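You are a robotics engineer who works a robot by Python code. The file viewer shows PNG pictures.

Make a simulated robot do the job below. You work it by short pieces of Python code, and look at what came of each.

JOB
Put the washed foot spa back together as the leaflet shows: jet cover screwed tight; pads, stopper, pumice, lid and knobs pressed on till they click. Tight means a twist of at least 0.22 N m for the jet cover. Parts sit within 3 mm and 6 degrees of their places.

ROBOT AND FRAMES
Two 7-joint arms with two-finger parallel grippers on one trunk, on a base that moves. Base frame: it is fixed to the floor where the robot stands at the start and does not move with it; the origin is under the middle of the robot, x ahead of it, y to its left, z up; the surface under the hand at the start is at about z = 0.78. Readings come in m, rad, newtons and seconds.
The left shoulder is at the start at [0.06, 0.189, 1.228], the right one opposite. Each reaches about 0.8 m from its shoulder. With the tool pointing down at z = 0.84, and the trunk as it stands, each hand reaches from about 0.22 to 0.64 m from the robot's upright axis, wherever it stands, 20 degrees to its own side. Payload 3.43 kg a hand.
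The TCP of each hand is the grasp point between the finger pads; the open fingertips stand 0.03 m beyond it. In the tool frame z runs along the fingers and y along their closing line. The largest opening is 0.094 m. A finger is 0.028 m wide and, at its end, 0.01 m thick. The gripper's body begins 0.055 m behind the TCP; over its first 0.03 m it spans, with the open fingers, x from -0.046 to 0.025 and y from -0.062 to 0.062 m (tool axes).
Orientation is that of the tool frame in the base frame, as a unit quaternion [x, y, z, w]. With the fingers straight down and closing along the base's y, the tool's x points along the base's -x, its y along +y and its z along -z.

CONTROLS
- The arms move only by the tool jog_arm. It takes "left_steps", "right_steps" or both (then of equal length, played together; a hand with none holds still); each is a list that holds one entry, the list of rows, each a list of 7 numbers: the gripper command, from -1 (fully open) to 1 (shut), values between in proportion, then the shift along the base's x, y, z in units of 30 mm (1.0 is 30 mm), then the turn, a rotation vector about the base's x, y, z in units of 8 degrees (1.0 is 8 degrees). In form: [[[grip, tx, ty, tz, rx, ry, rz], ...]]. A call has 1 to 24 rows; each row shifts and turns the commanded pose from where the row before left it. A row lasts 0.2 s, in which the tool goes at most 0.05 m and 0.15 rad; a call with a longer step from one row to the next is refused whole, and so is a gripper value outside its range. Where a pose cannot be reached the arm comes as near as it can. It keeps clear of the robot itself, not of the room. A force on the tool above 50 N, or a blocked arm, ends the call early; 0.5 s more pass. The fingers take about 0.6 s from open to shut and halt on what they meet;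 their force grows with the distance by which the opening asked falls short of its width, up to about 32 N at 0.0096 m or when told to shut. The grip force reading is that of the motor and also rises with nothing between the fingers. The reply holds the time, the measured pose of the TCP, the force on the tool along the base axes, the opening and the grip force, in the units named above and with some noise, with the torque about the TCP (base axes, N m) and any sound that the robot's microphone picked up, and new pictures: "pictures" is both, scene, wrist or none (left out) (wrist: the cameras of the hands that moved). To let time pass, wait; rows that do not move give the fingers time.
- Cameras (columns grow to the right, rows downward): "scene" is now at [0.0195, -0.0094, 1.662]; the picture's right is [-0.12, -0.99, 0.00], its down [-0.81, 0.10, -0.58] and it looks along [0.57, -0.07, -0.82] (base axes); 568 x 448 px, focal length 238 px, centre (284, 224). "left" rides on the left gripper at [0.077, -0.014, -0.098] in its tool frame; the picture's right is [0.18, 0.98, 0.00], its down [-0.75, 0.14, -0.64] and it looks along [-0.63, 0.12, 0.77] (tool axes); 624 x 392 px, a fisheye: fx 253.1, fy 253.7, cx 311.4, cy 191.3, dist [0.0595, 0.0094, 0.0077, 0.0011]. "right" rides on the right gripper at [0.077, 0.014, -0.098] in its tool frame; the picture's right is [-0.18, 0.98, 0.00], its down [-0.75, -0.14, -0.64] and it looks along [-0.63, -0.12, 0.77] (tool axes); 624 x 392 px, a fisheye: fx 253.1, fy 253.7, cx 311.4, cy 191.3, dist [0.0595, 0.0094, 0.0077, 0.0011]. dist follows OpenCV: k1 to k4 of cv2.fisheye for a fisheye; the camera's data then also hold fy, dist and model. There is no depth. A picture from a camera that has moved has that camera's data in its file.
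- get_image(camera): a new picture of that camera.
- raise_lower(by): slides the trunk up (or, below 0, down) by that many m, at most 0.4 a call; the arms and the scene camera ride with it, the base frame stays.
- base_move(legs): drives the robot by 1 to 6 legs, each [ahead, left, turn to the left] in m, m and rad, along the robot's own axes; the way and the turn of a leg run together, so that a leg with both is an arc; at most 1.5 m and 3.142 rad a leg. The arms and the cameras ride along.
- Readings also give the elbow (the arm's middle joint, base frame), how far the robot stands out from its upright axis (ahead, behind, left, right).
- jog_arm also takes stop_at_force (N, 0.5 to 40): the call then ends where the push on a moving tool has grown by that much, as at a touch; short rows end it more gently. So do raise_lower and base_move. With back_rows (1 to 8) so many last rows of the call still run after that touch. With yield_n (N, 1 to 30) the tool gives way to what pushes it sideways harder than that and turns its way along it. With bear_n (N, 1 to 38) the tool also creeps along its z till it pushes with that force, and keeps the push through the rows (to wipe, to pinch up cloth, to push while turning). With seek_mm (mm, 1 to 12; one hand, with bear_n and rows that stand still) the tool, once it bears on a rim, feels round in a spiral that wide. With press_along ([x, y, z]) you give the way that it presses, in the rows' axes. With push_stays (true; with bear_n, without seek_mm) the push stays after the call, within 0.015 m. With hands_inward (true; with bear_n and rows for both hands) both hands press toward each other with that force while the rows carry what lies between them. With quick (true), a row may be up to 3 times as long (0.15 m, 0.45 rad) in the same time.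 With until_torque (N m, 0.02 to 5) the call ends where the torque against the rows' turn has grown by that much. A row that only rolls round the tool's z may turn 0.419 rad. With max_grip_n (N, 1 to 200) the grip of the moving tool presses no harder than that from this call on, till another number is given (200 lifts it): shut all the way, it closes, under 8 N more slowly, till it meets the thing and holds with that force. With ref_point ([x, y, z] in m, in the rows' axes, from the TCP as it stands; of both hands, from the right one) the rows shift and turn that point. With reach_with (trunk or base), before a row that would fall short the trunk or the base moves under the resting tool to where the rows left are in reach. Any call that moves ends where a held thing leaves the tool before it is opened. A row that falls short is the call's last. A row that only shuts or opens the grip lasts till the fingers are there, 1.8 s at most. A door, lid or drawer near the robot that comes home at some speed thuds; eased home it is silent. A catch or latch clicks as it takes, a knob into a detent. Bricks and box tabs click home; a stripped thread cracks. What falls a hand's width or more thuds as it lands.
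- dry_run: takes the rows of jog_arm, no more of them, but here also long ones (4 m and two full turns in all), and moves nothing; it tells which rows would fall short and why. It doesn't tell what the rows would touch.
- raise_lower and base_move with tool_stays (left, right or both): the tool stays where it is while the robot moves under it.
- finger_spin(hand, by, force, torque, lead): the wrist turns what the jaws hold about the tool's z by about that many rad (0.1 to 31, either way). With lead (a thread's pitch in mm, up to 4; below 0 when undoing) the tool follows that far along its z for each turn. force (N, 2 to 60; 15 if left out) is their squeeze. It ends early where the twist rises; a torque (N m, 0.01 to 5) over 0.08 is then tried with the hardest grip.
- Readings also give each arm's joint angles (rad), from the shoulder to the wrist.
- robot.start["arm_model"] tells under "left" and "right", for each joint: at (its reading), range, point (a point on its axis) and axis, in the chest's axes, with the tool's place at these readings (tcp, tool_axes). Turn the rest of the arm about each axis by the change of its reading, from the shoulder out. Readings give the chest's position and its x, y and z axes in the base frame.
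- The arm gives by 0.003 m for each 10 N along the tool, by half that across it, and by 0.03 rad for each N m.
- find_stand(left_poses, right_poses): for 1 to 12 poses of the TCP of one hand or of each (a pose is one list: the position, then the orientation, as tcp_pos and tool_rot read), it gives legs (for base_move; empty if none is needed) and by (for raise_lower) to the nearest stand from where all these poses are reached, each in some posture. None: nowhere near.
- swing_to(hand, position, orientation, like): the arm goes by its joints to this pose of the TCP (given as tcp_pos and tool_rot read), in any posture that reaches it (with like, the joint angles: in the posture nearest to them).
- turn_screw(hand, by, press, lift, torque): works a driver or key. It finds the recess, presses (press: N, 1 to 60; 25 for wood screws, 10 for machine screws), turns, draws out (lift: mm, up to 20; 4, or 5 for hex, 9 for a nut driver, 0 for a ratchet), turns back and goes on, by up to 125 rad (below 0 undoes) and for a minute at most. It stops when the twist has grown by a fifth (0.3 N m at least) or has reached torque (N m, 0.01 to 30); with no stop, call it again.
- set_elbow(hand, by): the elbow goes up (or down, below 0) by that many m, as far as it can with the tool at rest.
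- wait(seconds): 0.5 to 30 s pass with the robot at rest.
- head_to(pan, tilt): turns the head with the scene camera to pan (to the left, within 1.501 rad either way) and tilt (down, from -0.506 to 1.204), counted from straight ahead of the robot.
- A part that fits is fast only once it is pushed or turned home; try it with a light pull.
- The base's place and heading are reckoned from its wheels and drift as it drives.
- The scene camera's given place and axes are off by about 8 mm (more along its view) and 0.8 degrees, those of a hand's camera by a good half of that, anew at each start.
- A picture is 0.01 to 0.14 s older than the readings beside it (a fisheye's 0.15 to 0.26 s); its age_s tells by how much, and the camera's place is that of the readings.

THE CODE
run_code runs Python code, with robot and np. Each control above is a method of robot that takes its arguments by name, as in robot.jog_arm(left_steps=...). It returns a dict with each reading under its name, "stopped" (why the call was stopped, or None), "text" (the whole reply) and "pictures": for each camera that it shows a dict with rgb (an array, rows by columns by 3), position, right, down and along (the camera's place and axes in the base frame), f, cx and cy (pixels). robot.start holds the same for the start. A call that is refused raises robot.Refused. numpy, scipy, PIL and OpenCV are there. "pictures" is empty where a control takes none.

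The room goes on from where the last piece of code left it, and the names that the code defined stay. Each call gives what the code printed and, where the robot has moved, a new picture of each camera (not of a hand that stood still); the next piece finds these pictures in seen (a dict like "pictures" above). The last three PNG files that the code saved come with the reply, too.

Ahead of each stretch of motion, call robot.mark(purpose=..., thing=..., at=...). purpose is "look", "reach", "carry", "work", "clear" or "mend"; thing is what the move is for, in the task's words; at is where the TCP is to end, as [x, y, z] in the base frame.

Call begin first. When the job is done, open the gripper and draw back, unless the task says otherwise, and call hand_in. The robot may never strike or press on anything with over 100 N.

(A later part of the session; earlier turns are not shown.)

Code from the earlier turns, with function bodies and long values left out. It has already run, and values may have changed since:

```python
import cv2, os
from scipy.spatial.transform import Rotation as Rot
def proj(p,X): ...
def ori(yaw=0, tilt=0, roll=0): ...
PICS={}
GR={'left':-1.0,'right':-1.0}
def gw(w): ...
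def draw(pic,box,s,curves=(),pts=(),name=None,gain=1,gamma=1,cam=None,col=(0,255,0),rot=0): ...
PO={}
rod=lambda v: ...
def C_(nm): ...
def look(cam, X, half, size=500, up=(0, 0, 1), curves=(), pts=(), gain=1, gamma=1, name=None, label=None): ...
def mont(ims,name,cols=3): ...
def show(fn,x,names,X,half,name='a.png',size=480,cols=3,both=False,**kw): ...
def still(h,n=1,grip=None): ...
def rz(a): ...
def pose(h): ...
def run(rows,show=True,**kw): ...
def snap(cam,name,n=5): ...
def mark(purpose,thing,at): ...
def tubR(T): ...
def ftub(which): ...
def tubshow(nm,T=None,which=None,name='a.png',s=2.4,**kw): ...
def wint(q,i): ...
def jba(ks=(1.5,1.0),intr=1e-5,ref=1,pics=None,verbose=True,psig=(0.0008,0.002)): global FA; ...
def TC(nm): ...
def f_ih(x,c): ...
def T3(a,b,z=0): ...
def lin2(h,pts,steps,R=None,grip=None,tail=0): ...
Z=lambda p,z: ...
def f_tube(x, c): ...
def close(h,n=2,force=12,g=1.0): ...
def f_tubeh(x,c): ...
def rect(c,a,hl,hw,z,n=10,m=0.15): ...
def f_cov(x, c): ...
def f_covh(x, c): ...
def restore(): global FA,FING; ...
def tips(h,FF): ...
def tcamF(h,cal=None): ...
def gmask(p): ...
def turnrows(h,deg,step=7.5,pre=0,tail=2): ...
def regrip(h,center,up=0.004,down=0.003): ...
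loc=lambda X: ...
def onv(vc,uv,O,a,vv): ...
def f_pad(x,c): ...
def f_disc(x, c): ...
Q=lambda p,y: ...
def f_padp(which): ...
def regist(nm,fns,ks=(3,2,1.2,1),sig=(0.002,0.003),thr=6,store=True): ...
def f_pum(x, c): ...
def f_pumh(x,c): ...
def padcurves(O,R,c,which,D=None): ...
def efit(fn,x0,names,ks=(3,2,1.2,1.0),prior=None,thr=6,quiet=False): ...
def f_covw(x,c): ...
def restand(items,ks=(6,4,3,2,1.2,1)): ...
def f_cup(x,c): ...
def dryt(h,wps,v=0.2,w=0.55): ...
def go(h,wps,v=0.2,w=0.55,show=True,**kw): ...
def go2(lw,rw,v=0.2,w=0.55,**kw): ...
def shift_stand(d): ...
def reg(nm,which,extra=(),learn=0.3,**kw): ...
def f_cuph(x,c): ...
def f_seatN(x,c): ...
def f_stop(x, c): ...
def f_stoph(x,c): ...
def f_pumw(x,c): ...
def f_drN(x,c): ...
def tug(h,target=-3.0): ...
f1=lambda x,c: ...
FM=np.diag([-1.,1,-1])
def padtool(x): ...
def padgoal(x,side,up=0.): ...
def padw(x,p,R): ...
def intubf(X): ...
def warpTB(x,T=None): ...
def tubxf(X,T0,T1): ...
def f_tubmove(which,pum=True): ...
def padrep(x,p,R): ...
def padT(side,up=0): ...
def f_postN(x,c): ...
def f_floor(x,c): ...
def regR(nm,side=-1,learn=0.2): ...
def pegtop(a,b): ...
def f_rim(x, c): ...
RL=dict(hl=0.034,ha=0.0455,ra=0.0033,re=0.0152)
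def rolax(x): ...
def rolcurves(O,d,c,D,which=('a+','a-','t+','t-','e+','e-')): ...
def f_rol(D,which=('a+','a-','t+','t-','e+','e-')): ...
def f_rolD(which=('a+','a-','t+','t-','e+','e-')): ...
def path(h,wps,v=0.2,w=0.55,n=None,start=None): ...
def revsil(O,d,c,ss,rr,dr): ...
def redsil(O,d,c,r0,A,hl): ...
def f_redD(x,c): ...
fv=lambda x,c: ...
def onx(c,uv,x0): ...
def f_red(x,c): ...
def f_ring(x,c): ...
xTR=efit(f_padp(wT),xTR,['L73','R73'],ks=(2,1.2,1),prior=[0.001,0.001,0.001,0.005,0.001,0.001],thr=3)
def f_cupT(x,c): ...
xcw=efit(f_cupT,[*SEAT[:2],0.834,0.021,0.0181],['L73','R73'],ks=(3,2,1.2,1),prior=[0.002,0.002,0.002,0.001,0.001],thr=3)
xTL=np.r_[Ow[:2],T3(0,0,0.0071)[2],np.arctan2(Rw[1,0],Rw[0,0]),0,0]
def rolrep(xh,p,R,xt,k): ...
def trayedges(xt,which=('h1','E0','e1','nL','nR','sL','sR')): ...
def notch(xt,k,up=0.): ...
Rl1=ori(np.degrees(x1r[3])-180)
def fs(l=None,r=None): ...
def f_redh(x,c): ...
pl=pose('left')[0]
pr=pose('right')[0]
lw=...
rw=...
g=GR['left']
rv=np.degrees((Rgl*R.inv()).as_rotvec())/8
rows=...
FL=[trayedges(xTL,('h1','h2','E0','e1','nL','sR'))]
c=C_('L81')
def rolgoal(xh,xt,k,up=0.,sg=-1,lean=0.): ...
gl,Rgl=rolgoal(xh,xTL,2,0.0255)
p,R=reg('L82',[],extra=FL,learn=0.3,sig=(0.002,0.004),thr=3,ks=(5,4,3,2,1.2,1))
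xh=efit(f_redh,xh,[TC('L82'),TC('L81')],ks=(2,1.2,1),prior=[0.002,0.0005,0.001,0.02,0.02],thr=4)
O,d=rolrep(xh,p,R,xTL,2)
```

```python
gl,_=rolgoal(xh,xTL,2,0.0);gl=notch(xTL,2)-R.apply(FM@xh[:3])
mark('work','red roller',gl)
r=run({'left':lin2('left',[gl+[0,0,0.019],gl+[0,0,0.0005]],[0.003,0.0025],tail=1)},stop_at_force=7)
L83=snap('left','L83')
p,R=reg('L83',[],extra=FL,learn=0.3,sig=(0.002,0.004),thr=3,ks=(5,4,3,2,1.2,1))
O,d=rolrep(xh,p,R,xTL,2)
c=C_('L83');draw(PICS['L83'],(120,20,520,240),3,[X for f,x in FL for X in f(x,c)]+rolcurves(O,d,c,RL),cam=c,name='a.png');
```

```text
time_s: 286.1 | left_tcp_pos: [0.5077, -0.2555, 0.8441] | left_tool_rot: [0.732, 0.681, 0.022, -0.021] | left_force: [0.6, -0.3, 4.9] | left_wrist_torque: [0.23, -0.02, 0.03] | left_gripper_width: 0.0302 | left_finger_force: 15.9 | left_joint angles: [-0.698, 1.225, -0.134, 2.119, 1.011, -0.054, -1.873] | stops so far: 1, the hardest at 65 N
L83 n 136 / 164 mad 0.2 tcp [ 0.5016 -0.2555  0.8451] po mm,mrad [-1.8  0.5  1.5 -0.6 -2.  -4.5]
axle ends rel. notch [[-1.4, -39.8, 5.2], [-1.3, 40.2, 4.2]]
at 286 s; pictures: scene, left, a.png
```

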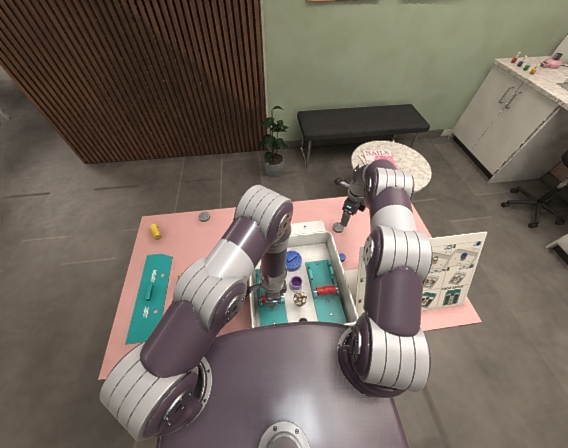

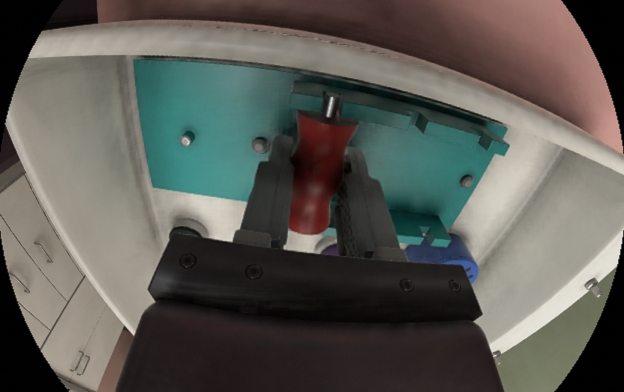

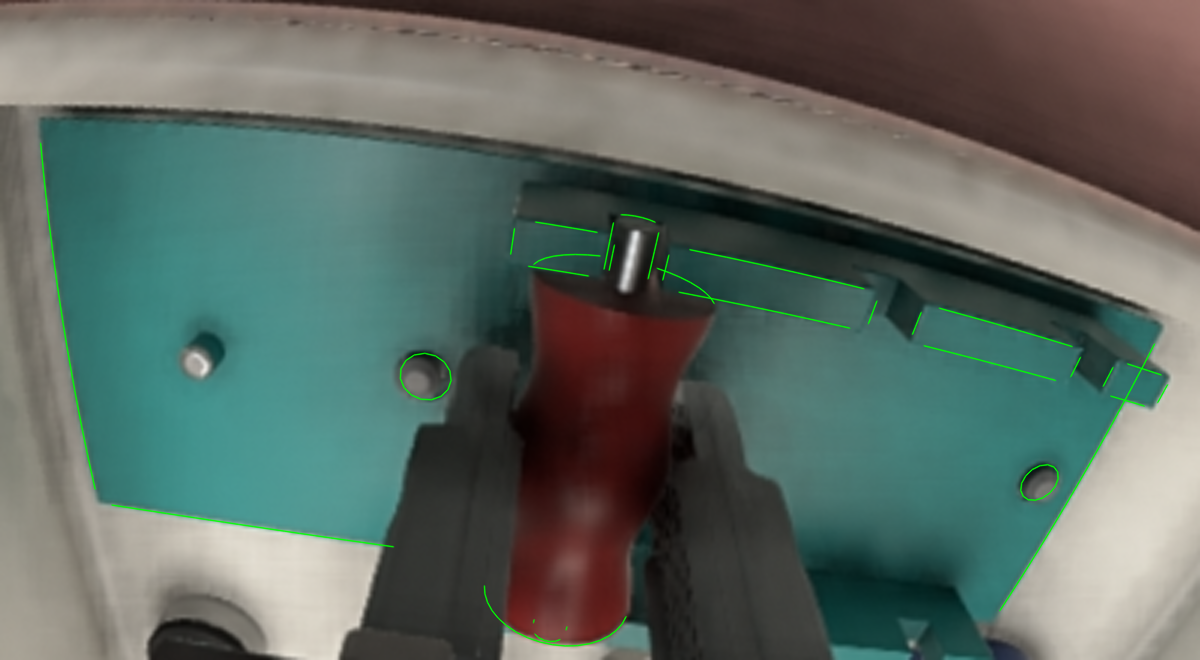

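```python
mark('clear','red roller',Z(p,0.94))
r=run({'left':[[1,0,0,0.001/0.03,0,0,0]]+still('left',3,gw(0.04))})
L84=snap('left','L84')
p,R=reg('L84',[],extra=FL,learn=0.0,sig=(0.002,0.004),thr=3,ks=(5,4,3,2,1.2,1))
def f_redw(x,c): return redsil(x[:3],rolax(x),c,0.0154,0.0016,0.0341)+rolcurves(x[:3],rolax(x),c,RL,('e+','a-','t-'))
x0=np.r_[notch(xTL,2,0.001),xTL[3]-np.pi/2,0]
x_=efit(f_redw,x0,['L84'],ks=(4,3,2,1.2,1),prior=[0.003,0.003,0.003,0.02,0.05],thr=4);print((x_[:3]-notch(xTL,2))@rz(xTL[3])*1000)
c=C_('L84');draw(PICS['L84'],(120,20,520,240),3,[X for f,x in FL for X in f(x,c)]+f_redw(x_,c),cam=c,name='a.png');
def purs(x,c): return revsil(x[:3],rolax(x),c,np.linspace(-0.03,0.03,14),[0.0135]*14,[0]*14)+rolcurves(x[:3],rolax(x),c,dict(RL,re=0.0135),('a+','a-','t+','t-'))
ims=[]
for nm,X in(('L76',[0.526,-0.119,0.7915]),('L76',[0.44,-0.013,0.7915]),('L78',[0.44,-0.013,0.7915]),('L70',[0.64,0.068,0.7915])):
    ims.append(look(C_(nm),X,0.06,450,up=(1,0,0)))
mont(ims,'b.png',4)
```

```text
time_s: 287.2 | left_tcp_pos: [0.5075, -0.2561, 0.8443] | left_tool_rot: [0.731, 0.682, 0.019, -0.02] | left_force: [-0.7, 0.0, 0.4] | left_mean force: [0.0, -0.04, 0.32] | left_wrist_torque: [0.01, 0.0, -0.03] | left_gripper_width: 0.0401 | left_finger_force: 0.1 | left_joint angles: [-0.693, 1.208, -0.101, 2.1, 0.96, -0.049, -1.826] | stops so far: 1, the hardest at 65 N
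L84 n 128 / 164 mad 0.12 tcp [ 0.5019 -0.2556  0.8433] po mm,mrad [-1.5  1.3 -1.3  0.3 -1.5 -4.2]
fit [ 0.5032 -0.2524  0.8242 -1.6287 -0.0717] n 82 of 96 mad px 0.29
[-0.5842  1.089   4.113 ]
at 287 s; pictures: scene, left, a.png, b.png
```

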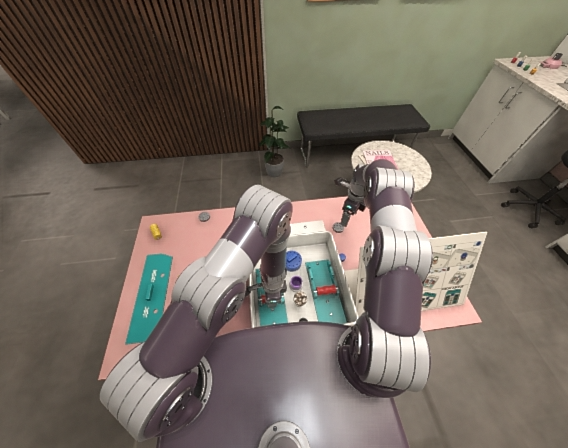

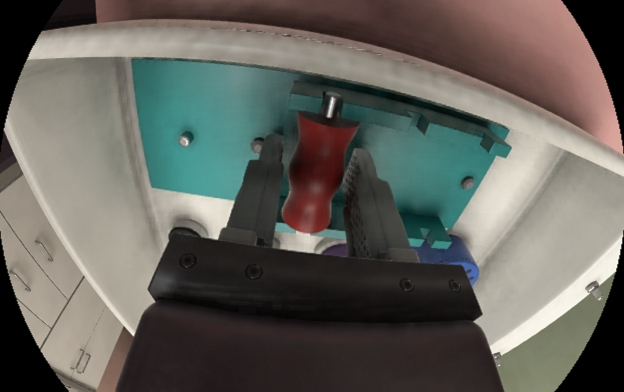

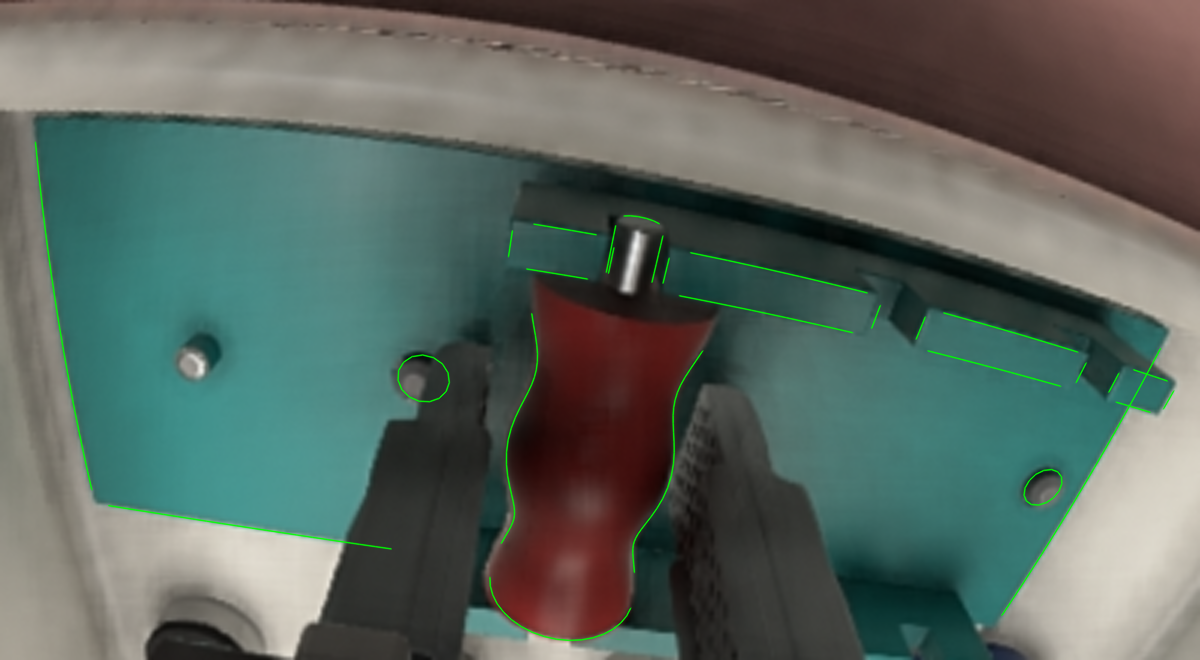

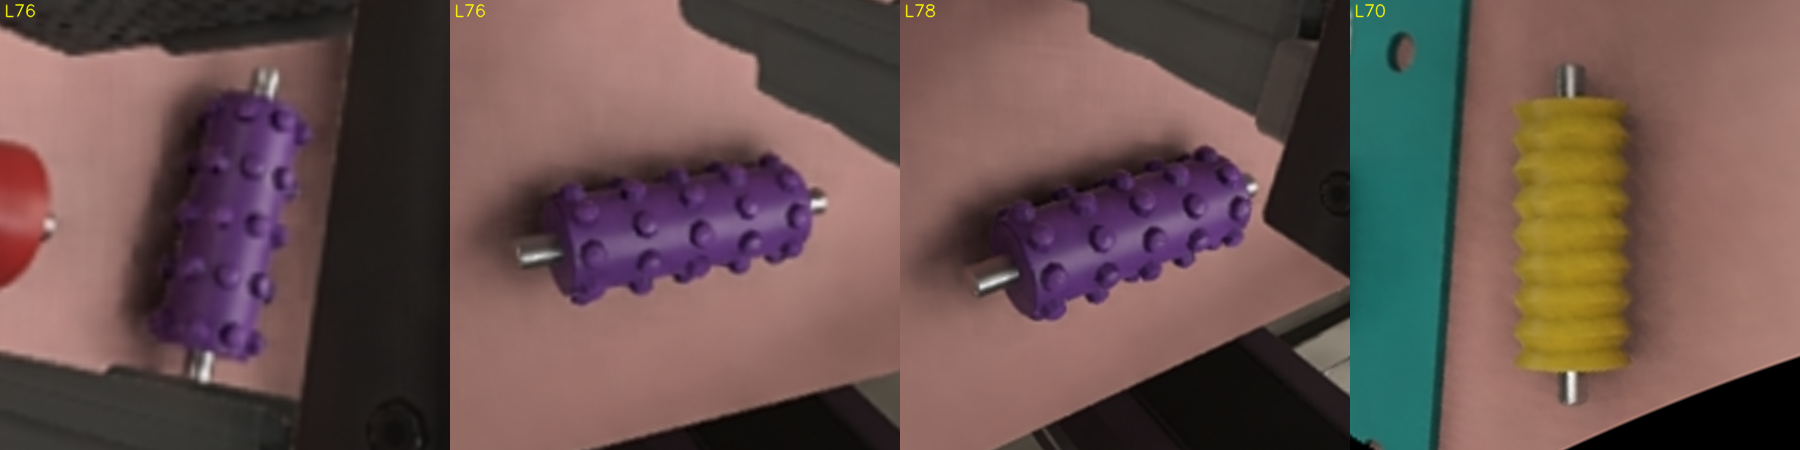

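```python
R84=snap('right','R84');S84=snap('scene','S84')
c=C_('L84');X=notch(xTL,2)+rz(xTL[3])@[0,0.04,0]
x0=np.r_[notch(xTL,2,0.0),xTL[3]-np.pi/2,0]
xa=efit(f_redw,x0,['L84'],ks=(4,3,2,1.2,1),prior=[0.003,0.003,0.0001,0.02,0.001],thr=4);print((xa[:3]-notch(xTL,2))@rz(xTL[3])*1000)
ims=[look(c,X,0.022,500),look(c,X,0.022,500,curves=f_redw(xa,c)),look(c,X,0.022,500,curves=f_redw(x_,c)),look(c,X,0.06,500,curves=f_redw(xa,c))]
regist('R84',[trayedges(xTR,('h1','E0','nL','nR')),(f_cupT,xcw)],ks=(4,3,2,1.2,1),sig=(0.002,0.004),thr=3)
c=C_('R84');ims+=[look(c,notch(xTL,2),0.06,500),look(c,notch(xTL,2),0.06,500,curves=f_redw(xa,c))]
x0=np.r_[notch(xTR,2,0.0),xTL[3]-np.pi/2,0];ims+=[look(c,notch(xTR,2),0.06,500),look(c,notch(xTR,2),0.06,500,curves=f_redw(x0,c))]
mont(ims,'a.png',4)
```

```text
fit [ 0.5034 -0.255   0.8201 -1.6459  0.0001] n 68 of 96 mad px 0.3
[-0.278  -1.4746  0.0438]
R84 n 209 / 246 mad 0.2 tcp [ 0.73   -0.6169  0.9313] po mm,mrad [-1.2 -0.3  0.1 -3.8 -0.2  1.2]
at 287 s; pictures: a.png
```

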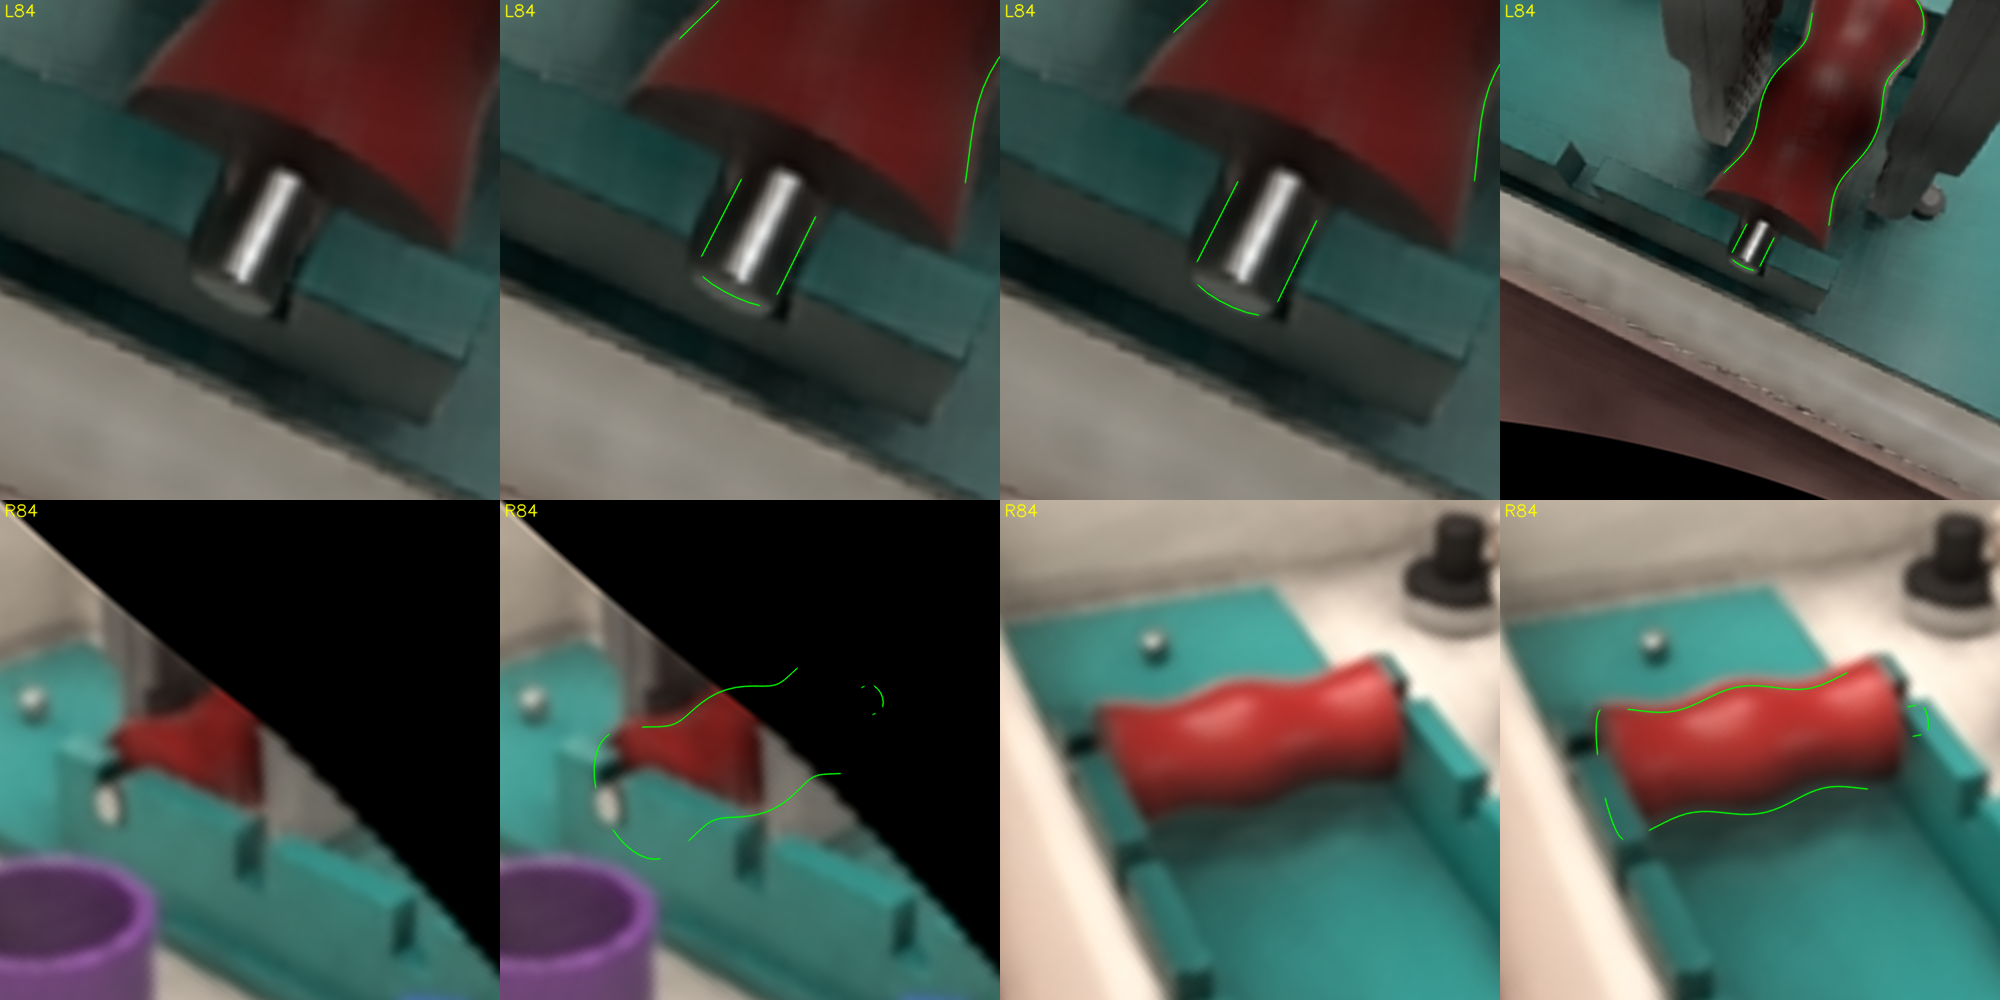

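```python
def notch(xt,k,up=0.): return xt[:3]+rz(xt[3])@[[-0.0267,-0.0717,-0.1167][k],0,0.0203+up]
def pursil(x,c,r=0.0122):
    ss=np.array([-0.025,-0.0225,-0.02,-0.01,-0.0075,-0.005,0.005,0.0075,0.01,0.02,0.0225,0.025]);S=revsil(x[:3],rolax(x),c,ss,[r]*12,[0]*12)
    return [s[i:i+3] for s in S for i in(0,3,6,9)]
RP=dict(RL,re=0.0122)
def f_pur(x,c): return pursil(x,c)+rolcurves(x[:3],rolax(x),c,RP,('a+','a-','t+','t-','e+','e-'))
xpB=efit(f_pur,[0.526,-0.119,0.7915,np.radians(-17.5),0],['L76'],ks=(5,4,3,2,1.2,1),prior=[0.01,0.01,0.0005,0.1,0.001],thr=4)
xpA=efit(f_pur,[0.440,-0.013,0.7915,np.radians(88),0],['L76','L78'],ks=(5,4,3,2,1.2,1),prior=[0.01,0.01,0.001,0.1,0.001],thr=4)
def yelsil(x,c,r=0.0150): return revsil(x[:3],rolax(x),c,np.linspace(-0.0255,0.0255,7),[r]*7,[0]*7)
def f_yel(x,c): return yelsil(x,c)+rolcurves(x[:3],rolax(x),c,RL,('a+','a-','t+','t-','e+','e-'))
xy1=efit(f_yel,[0.640,0.068,0.7915,np.radians(1),0],['L70','L72'],ks=(5,4,3,2,1.2,1),prior=[0.01,0.01,0.001,0.1,0.001],thr=4)
ims=[look(C_(nm),x[:3],0.06,450,up=(1,0,0),curves=f(x,C_(nm))) for nm,x,f in(('L76',xpB,f_pur),('L76',xpA,f_pur),('L78',xpA,f_pur),('L70',xy1,f_yel))]
mont(ims,'b.png',4)
print((intubf(xpB[:3])*1000).round(1))
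```

```text
fit [ 0.5259 -0.1198  0.791  -0.3813  0.    ] n 63 of 94 mad px 0.21
fit [ 0.4406 -0.013   0.7935  1.5282  0.0001] n 147 of 188 mad px 0.23
fit [ 0.6374  0.0683  0.7916 -0.0053 -0.0002] n 133 of 172 mad px 0.24
[-127.3  234.6   -3.2]
at 287 s; pictures: b.png
```

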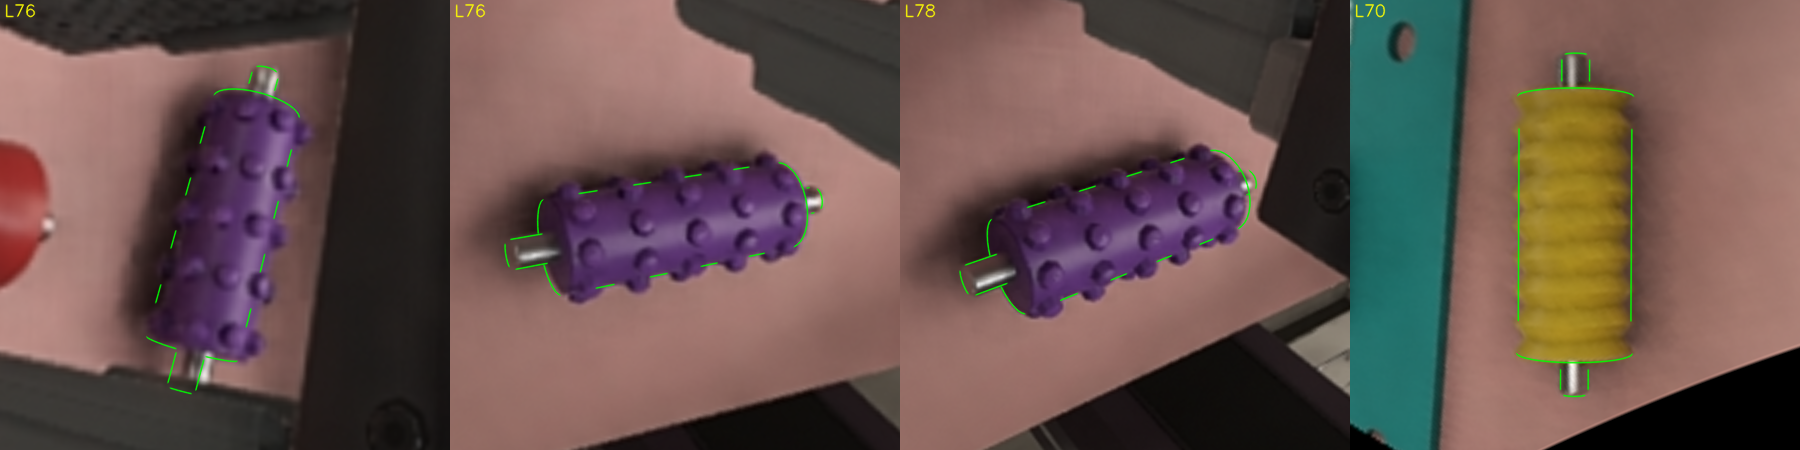

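```python
def rolgrasp(x,flip=0,lean=0.,depth=0.0232,back=0.,tilt=0.):
    d=np.array([np.cos(x[3]),np.sin(x[3]),0]);n=np.cross([0,0,1],d)
    R_=Rot.from_rotvec(n*np.radians(tilt))*Rot.from_rotvec(d*np.radians(lean))*ori(np.degrees(x[3])+flip)
    return x[:3]-R_.apply([0.001,0.0007,depth+back]),R_
xpB=np.array([0.526,-0.1195,0.7915,np.radians(-17.5),0])
Ph,Rh=rolgrasp(xpB,0,-7,0.025,0.04);pl,Rl=pose('left')
lw=[(Z(pl,0.91),Rl,None),(np.array([0.51,-0.235,0.94]),ori(-85),None),(np.array([0.523,-0.12,0.935]),ori(-30),gw(0.046)),(Ph+[0,0.006,0.04],Rh,None),(Ph,Rh,None)]
mark('reach','purple roller',rolgrasp(xpB,0,-7,0.025)[0])
r=go('left',lw,0.2,0.6)
L85=snap('left','L85')
xpB=efit(f_pur,xpB,['L85'],ks=(6,4,3,2,1.2,1),prior=[0.01,0.01,0.001,0.1,0.001],thr=4)
p,R=pose('left');print('roller in tool',R.inv().apply(xpB[:3]-p))
show(f_pur,xpB,['L85'],xpB[:3],0.06,name='b.png',size=600)
```

```text
Traceback (most recent call last):
  File "code166", line 10, in <module>
    r=go('left',lw,0.2,0.6)
  File "code82", line 9, in go
    if 'every row is in reach' not in t: raise RuntimeError(t)
                                         ^^^^^^^^^^^^^^^^^^^^^
RuntimeError: left hand would fall short: row 3 (row 3: joint 7 at its end (1 is at the shoulder); short by 0.016 m and 0.017 rad; another posture of the arm reaches the last pose; with reach_with the robot looks for a place from which the rows are in reach)
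at 287 s; pictures: scene
```

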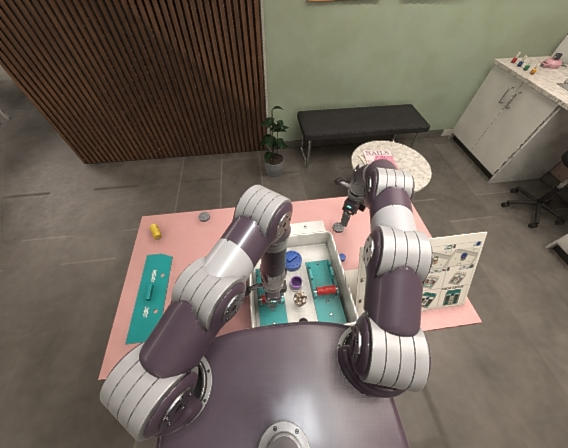

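```python
for nm_,w0 in [('A',[(Z(pl,0.855),ori(-94),None),(Z(pl,0.91),ori(-94),None)]),('B',[(Z(pl,0.875),ori(-94),None),(Z(pl,0.91),ori(-94),None)]),('C',[(Z(pl,0.91),ori(-94),None)]),('D',[(Z(pl,0.91),Rot.from_rotvec([0,-0.06,0])*ori(-94),None)])]:
    lw=w0+[(np.array([0.515,-0.235,0.94]),ori(-85),None),(np.array([0.523,-0.12,0.935]),ori(-30),gw(0.046)),(Ph+[0,0.006,0.04],Rh,None),(Ph,Rh,None)]
    print(nm_,dryt('left',lw,0.2,0.6))
```

```text
A every row is in reach
B every row is in reach
C left hand would fall short: row 3, 4 (row 3: the arm can't take that pose from this posture; short by 0.009 m and 0.017 rad; another posture of the arm reaches the last pose; with reach_with the robot looks for a place from which the rows are in reach)
D left hand would fall short: row 4 (row 4: the arm can't take that pose from this posture; short by 0.008 m and 0.035 rad; another posture of the arm reaches the last pose; with reach_with the robot looks for a place from which the rows are in reach)
at 287 s; pictures: scene
```

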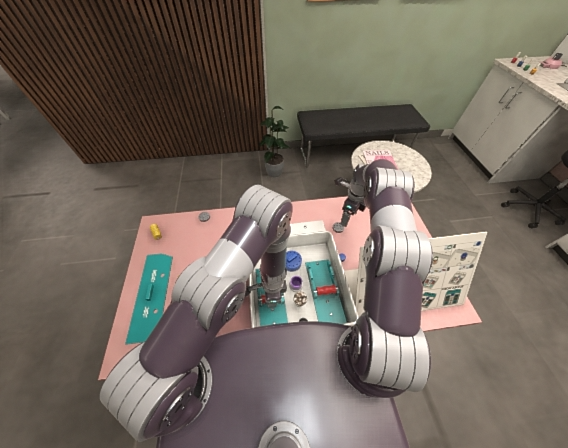

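```python
lw=[(Z(pl,0.865),ori(-94),None),(Z(pl,0.91),ori(-94),None),(np.array([0.515,-0.235,0.94]),ori(-85),None),(np.array([0.523,-0.12,0.935]),ori(-30),gw(0.046)),(Ph+[0,0.006,0.04],Rh,None),(Ph,Rh,None)]
r=go('left',lw,0.2,0.6)
L85=snap('left','L85')
xpB=efit(f_pur,xpB,['L85'],ks=(6,4,3,2,1.2,1),prior=[0.01,0.01,0.001,0.1,0.001],thr=4)
p,R=pose('left');print('roller in tool',R.inv().apply(xpB[:3]-p))
show(f_pur,xpB,['L85'],xpB[:3],0.06,name='b.png',size=600)
```

```text
time_s: 291.0 | left_tcp_pos: [0.5322, -0.1114, 0.8566] | left_tool_rot: [0.146, 0.987, -0.06, -0.009] | left_force: [0.0, 0.4, -1.2] | left_wrist_torque: [0.0, -0.01, -0.02] | left_gripper_width: 0.0461 | left_finger_force: 0.0 | left_joint angles: [-0.094, 1.101, 0.056, 2.236, -0.478, -0.267, 0.344] | stops so far: 1, the hardest at 65 N
fit [ 0.5243 -0.1201  0.7911 -0.3372 -0.0001] n 87 of 94 mad px 0.21
roller in tool [ 0.0027 -0.0018  0.0664]
at 291 s; pictures: scene, left, b.png
```

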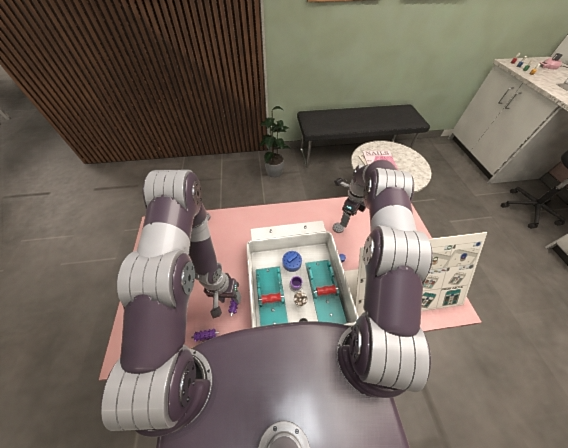

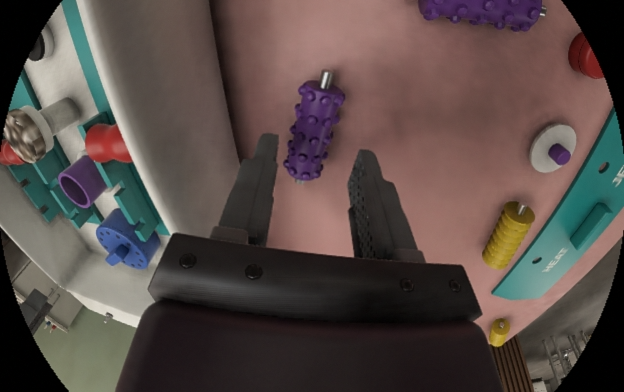

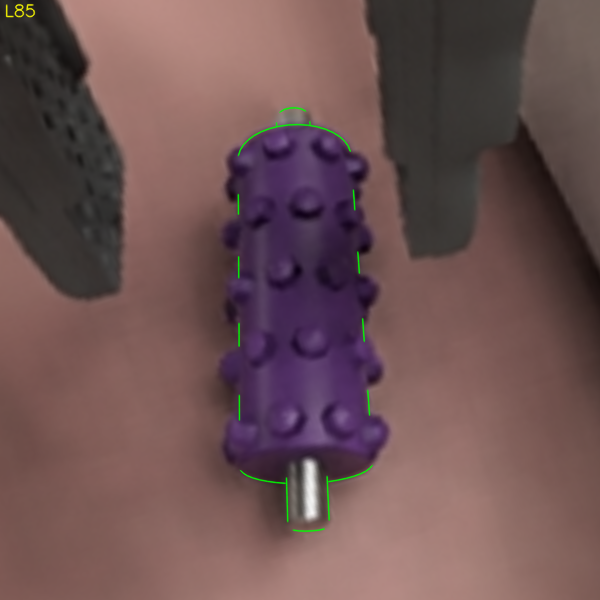

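```python
G,Rg=rolgrasp(xpB,0,-7,0.0245)
r=run({'left':lin2('left',[rolgrasp(xpB,0,-7,0.0245,0.025)[0],G],[0.005,0.005],R=Rg,tail=1)},stop_at_force=6)
if not r['stopped']: r=close('left',3,15)
L86=snap('left','L86')
def f_purh(x,c): return pursil(x,c)[0:1]+pursil(x,c)[4:5]+pursil(x,c)[3:4]+rolcurves(x[:3],rolax(x),c,RP,('a-','t-','e+','e-'))
xh=efit(f_purh,[-0.001,0.0007,-0.0245,0,0],[TC('L86')],ks=(4,3,2,1.2,1),prior=[0.003,0.0007,0.002,0.02,0.006],thr=4)
show(f_purh,xh,[TC('L86')],xh[:3],0.05,name='b.png',size=600)
```

```text
time_s: 293.2 | left_tcp_pos: [0.5288, -0.1176, 0.815] | left_tool_rot: [0.165, 0.984, -0.06, -0.01] | left_force: [0.3, -1.1, 0.8] | left_wrist_torque: [0.0, -0.03, -0.01] | left_gripper_width: 0.0461 | left_finger_force: 0.0 | left_joint angles: [-0.122, 1.222, 0.099, 2.119, -0.401, -0.312, 0.253] | stops so far: 1, the hardest at 65 N
time_s: 295.0 | left_tcp_pos: [0.5289, -0.1174, 0.815] | left_tool_rot: [0.165, 0.984, -0.062, -0.012] | left_force: [-1.5, -0.1, -0.9] | left_mean force: [0.05, -0.03, -0.03] | left_wrist_torque: [0.0, -0.01, 0.01] | left_gripper_width: 0.0304 | left_finger_force: 15.2 | left_joint angles: [-0.117, 1.225, 0.093, 2.117, -0.435, -0.302, 0.283] | stops so far: 1, the hardest at 65 N
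fit [-0.0015  0.0011 -0.0226  0.0209  0.0013] n 46 of 61 mad px 0.22
at 295 s; pictures: scene, left, b.png
```

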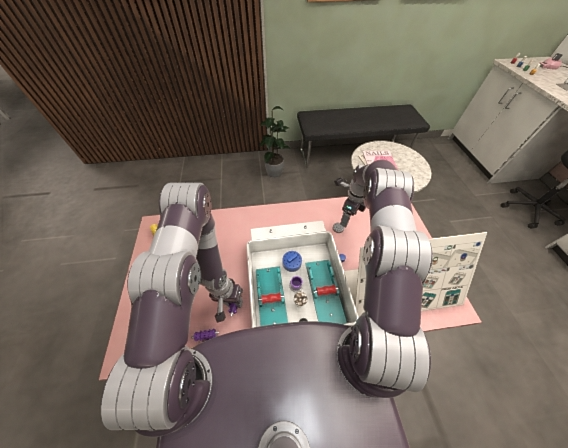

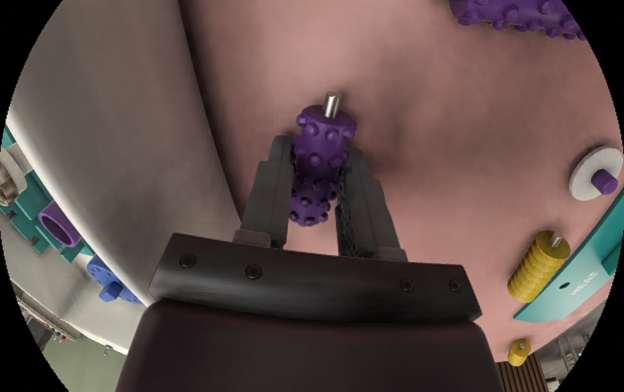

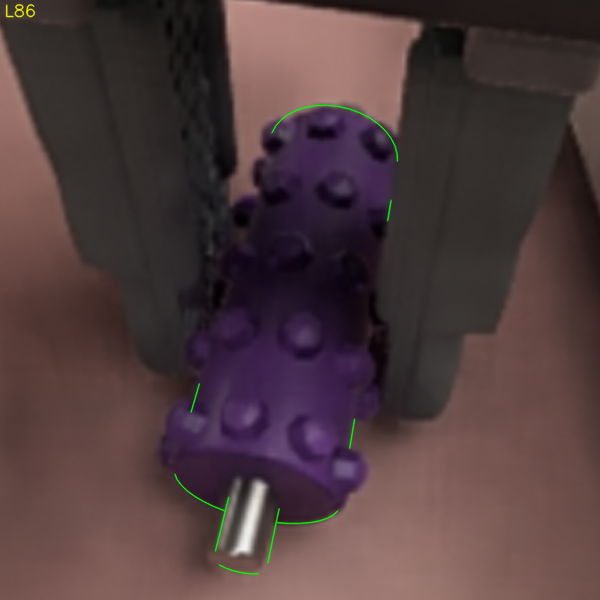

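```python
xh=efit(f_purh,[-0.0015,0.0007,-0.0235,0.003,0],[TC('L86')],ks=(2,1.2,1),prior=[0.003,0.0001,0.001,0.003,0.003],thr=4)
gl,Rgl=rolgoal(xh,xTR,0,0.028);pl,Rl=pose('left')
lw=[(pl+[0,0.008,0.07],Rl,None),(np.array([0.535,-0.14,0.945]),ori(-25),None),(np.array([0.57,-0.40,0.95]),ori(-85),None),(Z(gl,0.925),Rgl,None),(gl,Rgl,None)]
mark('carry','purple roller',gl)
r=go('left',lw,0.2,0.6)
L87=snap('left','L87')
FR=[trayedges(xTR,('h1','E0','nL','nR','sL','h2'))]
p,R=reg('L87',[],extra=FR,learn=0.2,sig=(0.002,0.004),thr=3,ks=(6,4,3,2,1.2,1))
xh=efit(f_purh,xh,[TC('L87'),TC('L86')],ks=(2,1.2,1),prior=[0.002,0.0001,0.001,0.003,0.003],thr=4)
O,d=rolrep(xh,p,R,xTR,0)
c=C_('L87');draw(PICS['L87'],(120,20,520,240),3.5,[X for f,x in FR for X in f(x,c)]+rolcurves(O,d,c,RP),cam=c,name='a.png');
```

```text
fit [-0.0013  0.0007 -0.0232  0.0017 -0.0003] n 48 of 61 mad px 0.2
time_s: 299.0 | left_tcp_pos: [0.5854, -0.4638, 0.8725] | left_tool_rot: [0.732, 0.681, -0.001, 0.002] | left_force: [0.1, -0.1, 0.1] | left_wrist_torque: [-0.01, -0.01, -0.03] | left_gripper_width: 0.0304 | left_finger_force: 15.8 | left_joint angles: [-0.857, 1.487, -0.265, 1.218, 0.002, 0.693, -0.709] | stops so far: 1, the hardest at 65 N
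L87 n 152 / 228 mad 0.26 tcp [ 0.5792 -0.4634  0.8729] po mm,mrad [  0.7   0.6   1.5   7.1   9.6 -12.9]
fit [-0.0013  0.0008 -0.0232  0.0001 -0.0009] n 85 of 122 mad px 0.21
axle ends rel. notch [[-0.8, -43.1, 28.0], [0.8, 36.8, 28.1]]
at 299 s; pictures: scene, left, a.png
```

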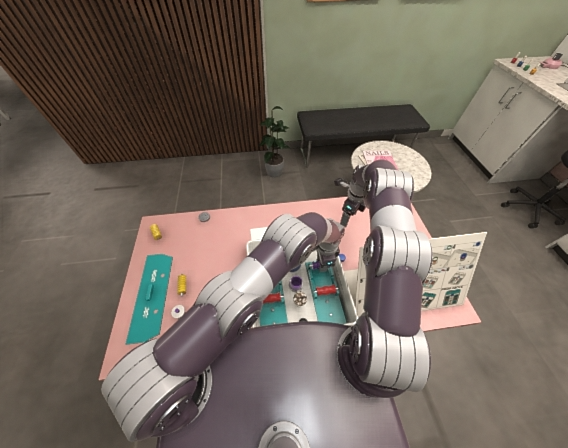

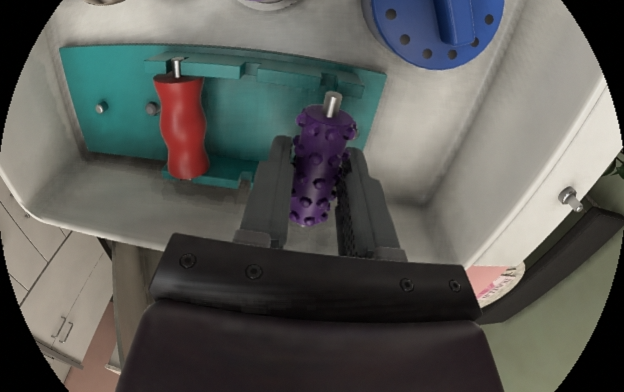

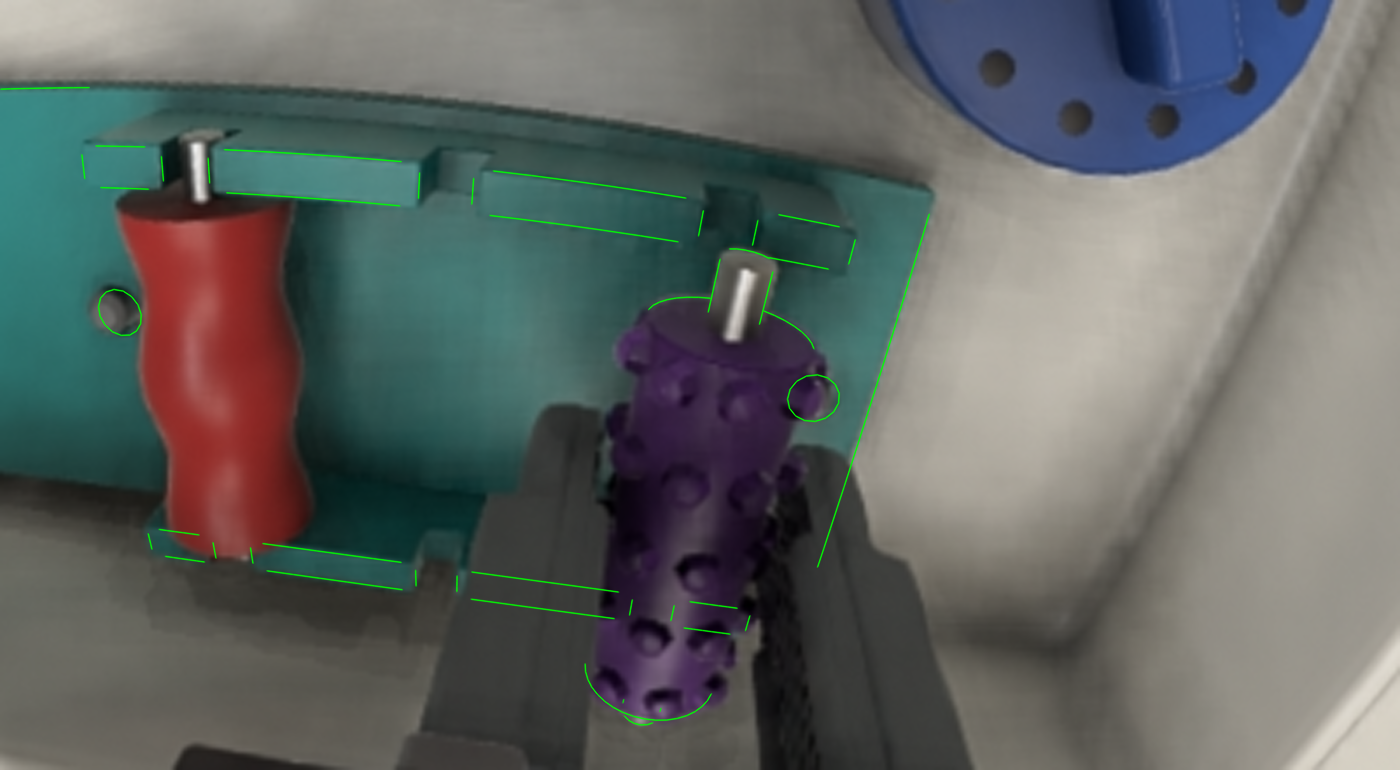

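```python
OCC={'left':np.array([[292,105],[320,86],[345,86],[362,125],[362,145],[390,175],[410,260],[228,240],[250,165],[268,130],[292,130]],np.float32),
     'right':np.array([[265,95],[285,70],[310,70],[338,90],[338,115],[360,115],[385,145],[410,225],[210,250],[235,160],[258,128],[268,128]],np.float32)}
def vis(fx,poly=None):
    f,x0=fx
    def g(x,c):
        P=OCC[PICS[c['name']]['cam']] if poly is None else poly;out=[]
        for X in f(x,c):
            ok=np.array([cv2.pointPolygonTest(P,(float(u),float(v)),False)<0 for u,v in proj(c,X)])
            i=0
            while i<len(X):
                j=i
                while j<len(X) and ok[j]: j+=1
                if j-i>=3: out.append(X[i:j])
                i=j+1
        return out
    return (g,x0)
def traycheck(nm,xt,k,xh,which=('h1','E0','e1','nL','nR','sL','sR'),learn=0.2,pic=True):
    F=[vis(trayedges(xt,which))];PO.pop(nm,None)
    p,R=reg(nm,[],extra=F,learn=learn,sig=(0.002,0.005),thr=3,ks=(6,4,3,2,1.2,1))
    O,d=rolrep(xh,p,R,xt,k);c=C_(nm)
    if pic: draw(PICS[nm],(40,20,520,240),3,[X for f,x in F for X in f(x,c)]+rolcurves(O,d,c,RL,('a-','t-')),cam=c,name='a.png')
    return p,R
p,R=traycheck('L87',xTR,0,xh,learn=0)
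```

```text
L87 n 158 / 178 mad 0.2 tcp [ 0.5791 -0.4633  0.873 ] po mm,mrad [  0.3   1.    1.2   3.5   7.6 -12.2]
axle ends rel. notch [[-0.7, -43.1, 28.1], [0.8, 36.9, 28.0]]
at 299 s; pictures: a.png
```

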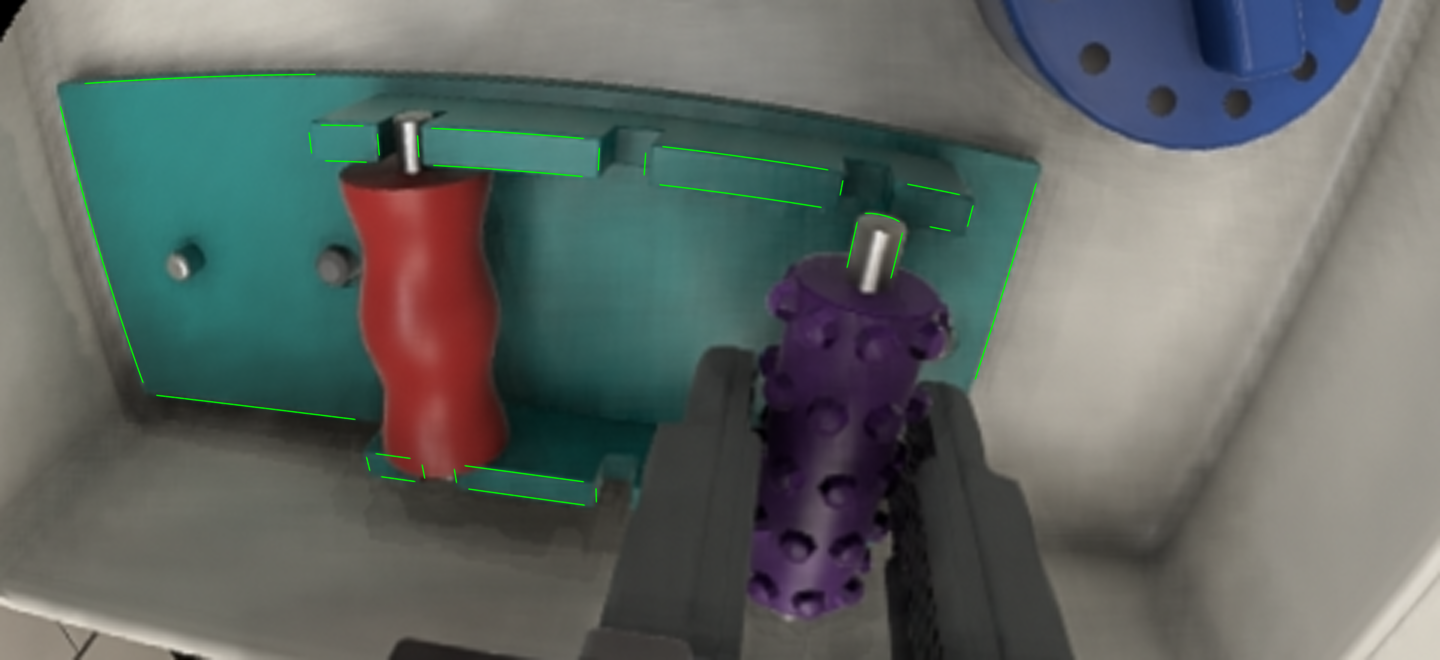

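```python
def yawfix(xh,p,R,xt,gain=1.0):
    d=R.apply(FM@rolax(xh))@rz(xt[3]);e=np.arctan2(d[0],-d[1]) if d[1]<0 else np.arctan2(-d[0],d[1])
    return Rot.from_rotvec([0,0,-gain*e])*R
cnt=[88]
def nxt(h): cnt[0]+=1;nm=h[0].upper()+str(cnt[0]);snap(h,nm);return nm
def seatroller(h,xt,k,xh,p,R,name):
    Rg=yawfix(xh,p,R,xt);g=notch(xt,k)-Rg.apply(FM@xh[:3]);mark('work',name,g)
    r=run({h:lin2(h,[g+[0,0,0.0245]],[0.0017],R=Rg,tail=1)},stop_at_force=6)
    p,R=traycheck(nxt(h),xt,k,xh,pic=bool(r['stopped']))
    if r['stopped']: return r
    Rg=yawfix(xh,p,R,xt,0.7);g=notch(xt,k)-Rg.apply(FM@xh[:3]);dxy=(g-p)[:2]
    if np.linalg.norm(dxy)>0.003: print('too far off');return r
    g[:2]=p[:2]+0.8*dxy
    r=run({h:lin2(h,[g+[0,0,0.019],g+[0,0,0.0]],[0.003,0.0028],R=Rg,tail=1)},stop_at_force=7)
    traycheck(nxt(h),xt,k,xh,learn=0);return r
r=seatroller('left',xTR,0,xh,p,R,'purple roller')
```

```text
time_s: 299.9 | left_tcp_pos: [0.5854, -0.4598, 0.8684] | left_tool_rot: [0.725, 0.689, -0.001, 0.002] | left_force: [0.2, 0.2, -1.2] | left_wrist_torque: [-0.03, -0.02, 0.0] | left_gripper_width: 0.0304 | left_finger_force: 15.4 | left_joint angles: [-0.853, 1.485, -0.258, 1.23, 0.003, 0.681, -0.689] | stops so far: 1, the hardest at 65 N
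L89 n 153 / 169 mad 0.2 tcp [ 0.5791 -0.4602  0.8678] po mm,mrad [  0.3  -0.4  -0.4   0.4   6.7 -14.3]
axle ends rel. notch [[-0.2, -40.0, 23.0], [-0.2, 40.0, 22.8]]
time_s: 302.1 | left_tcp_pos: [0.5856, -0.4569, 0.8447] | left_tool_rot: [0.725, 0.688, -0.001, 0.0] | left_force: [-0.6, 0.0, 1.4] | left_wrist_torque: [0.0, 0.03, -0.05] | left_gripper_width: 0.0304 | left_finger_force: 15.7 | left_joint angles: [-0.85, 1.546, -0.248, 1.169, 0.003, 0.67, -0.696] | stops so far: 1, the hardest at 65 N
L90 n 138 / 163 mad 0.2 tcp [ 0.5795 -0.4591  0.8441] po mm,mrad [  1.   -0.7  -0.7  -0.4   4.  -16.5]
axle ends rel. notch [[-0.1, -38.9, -0.7], [0.2, 41.1, -0.9]]
at 302 s; pictures: scene, left, a.png
```

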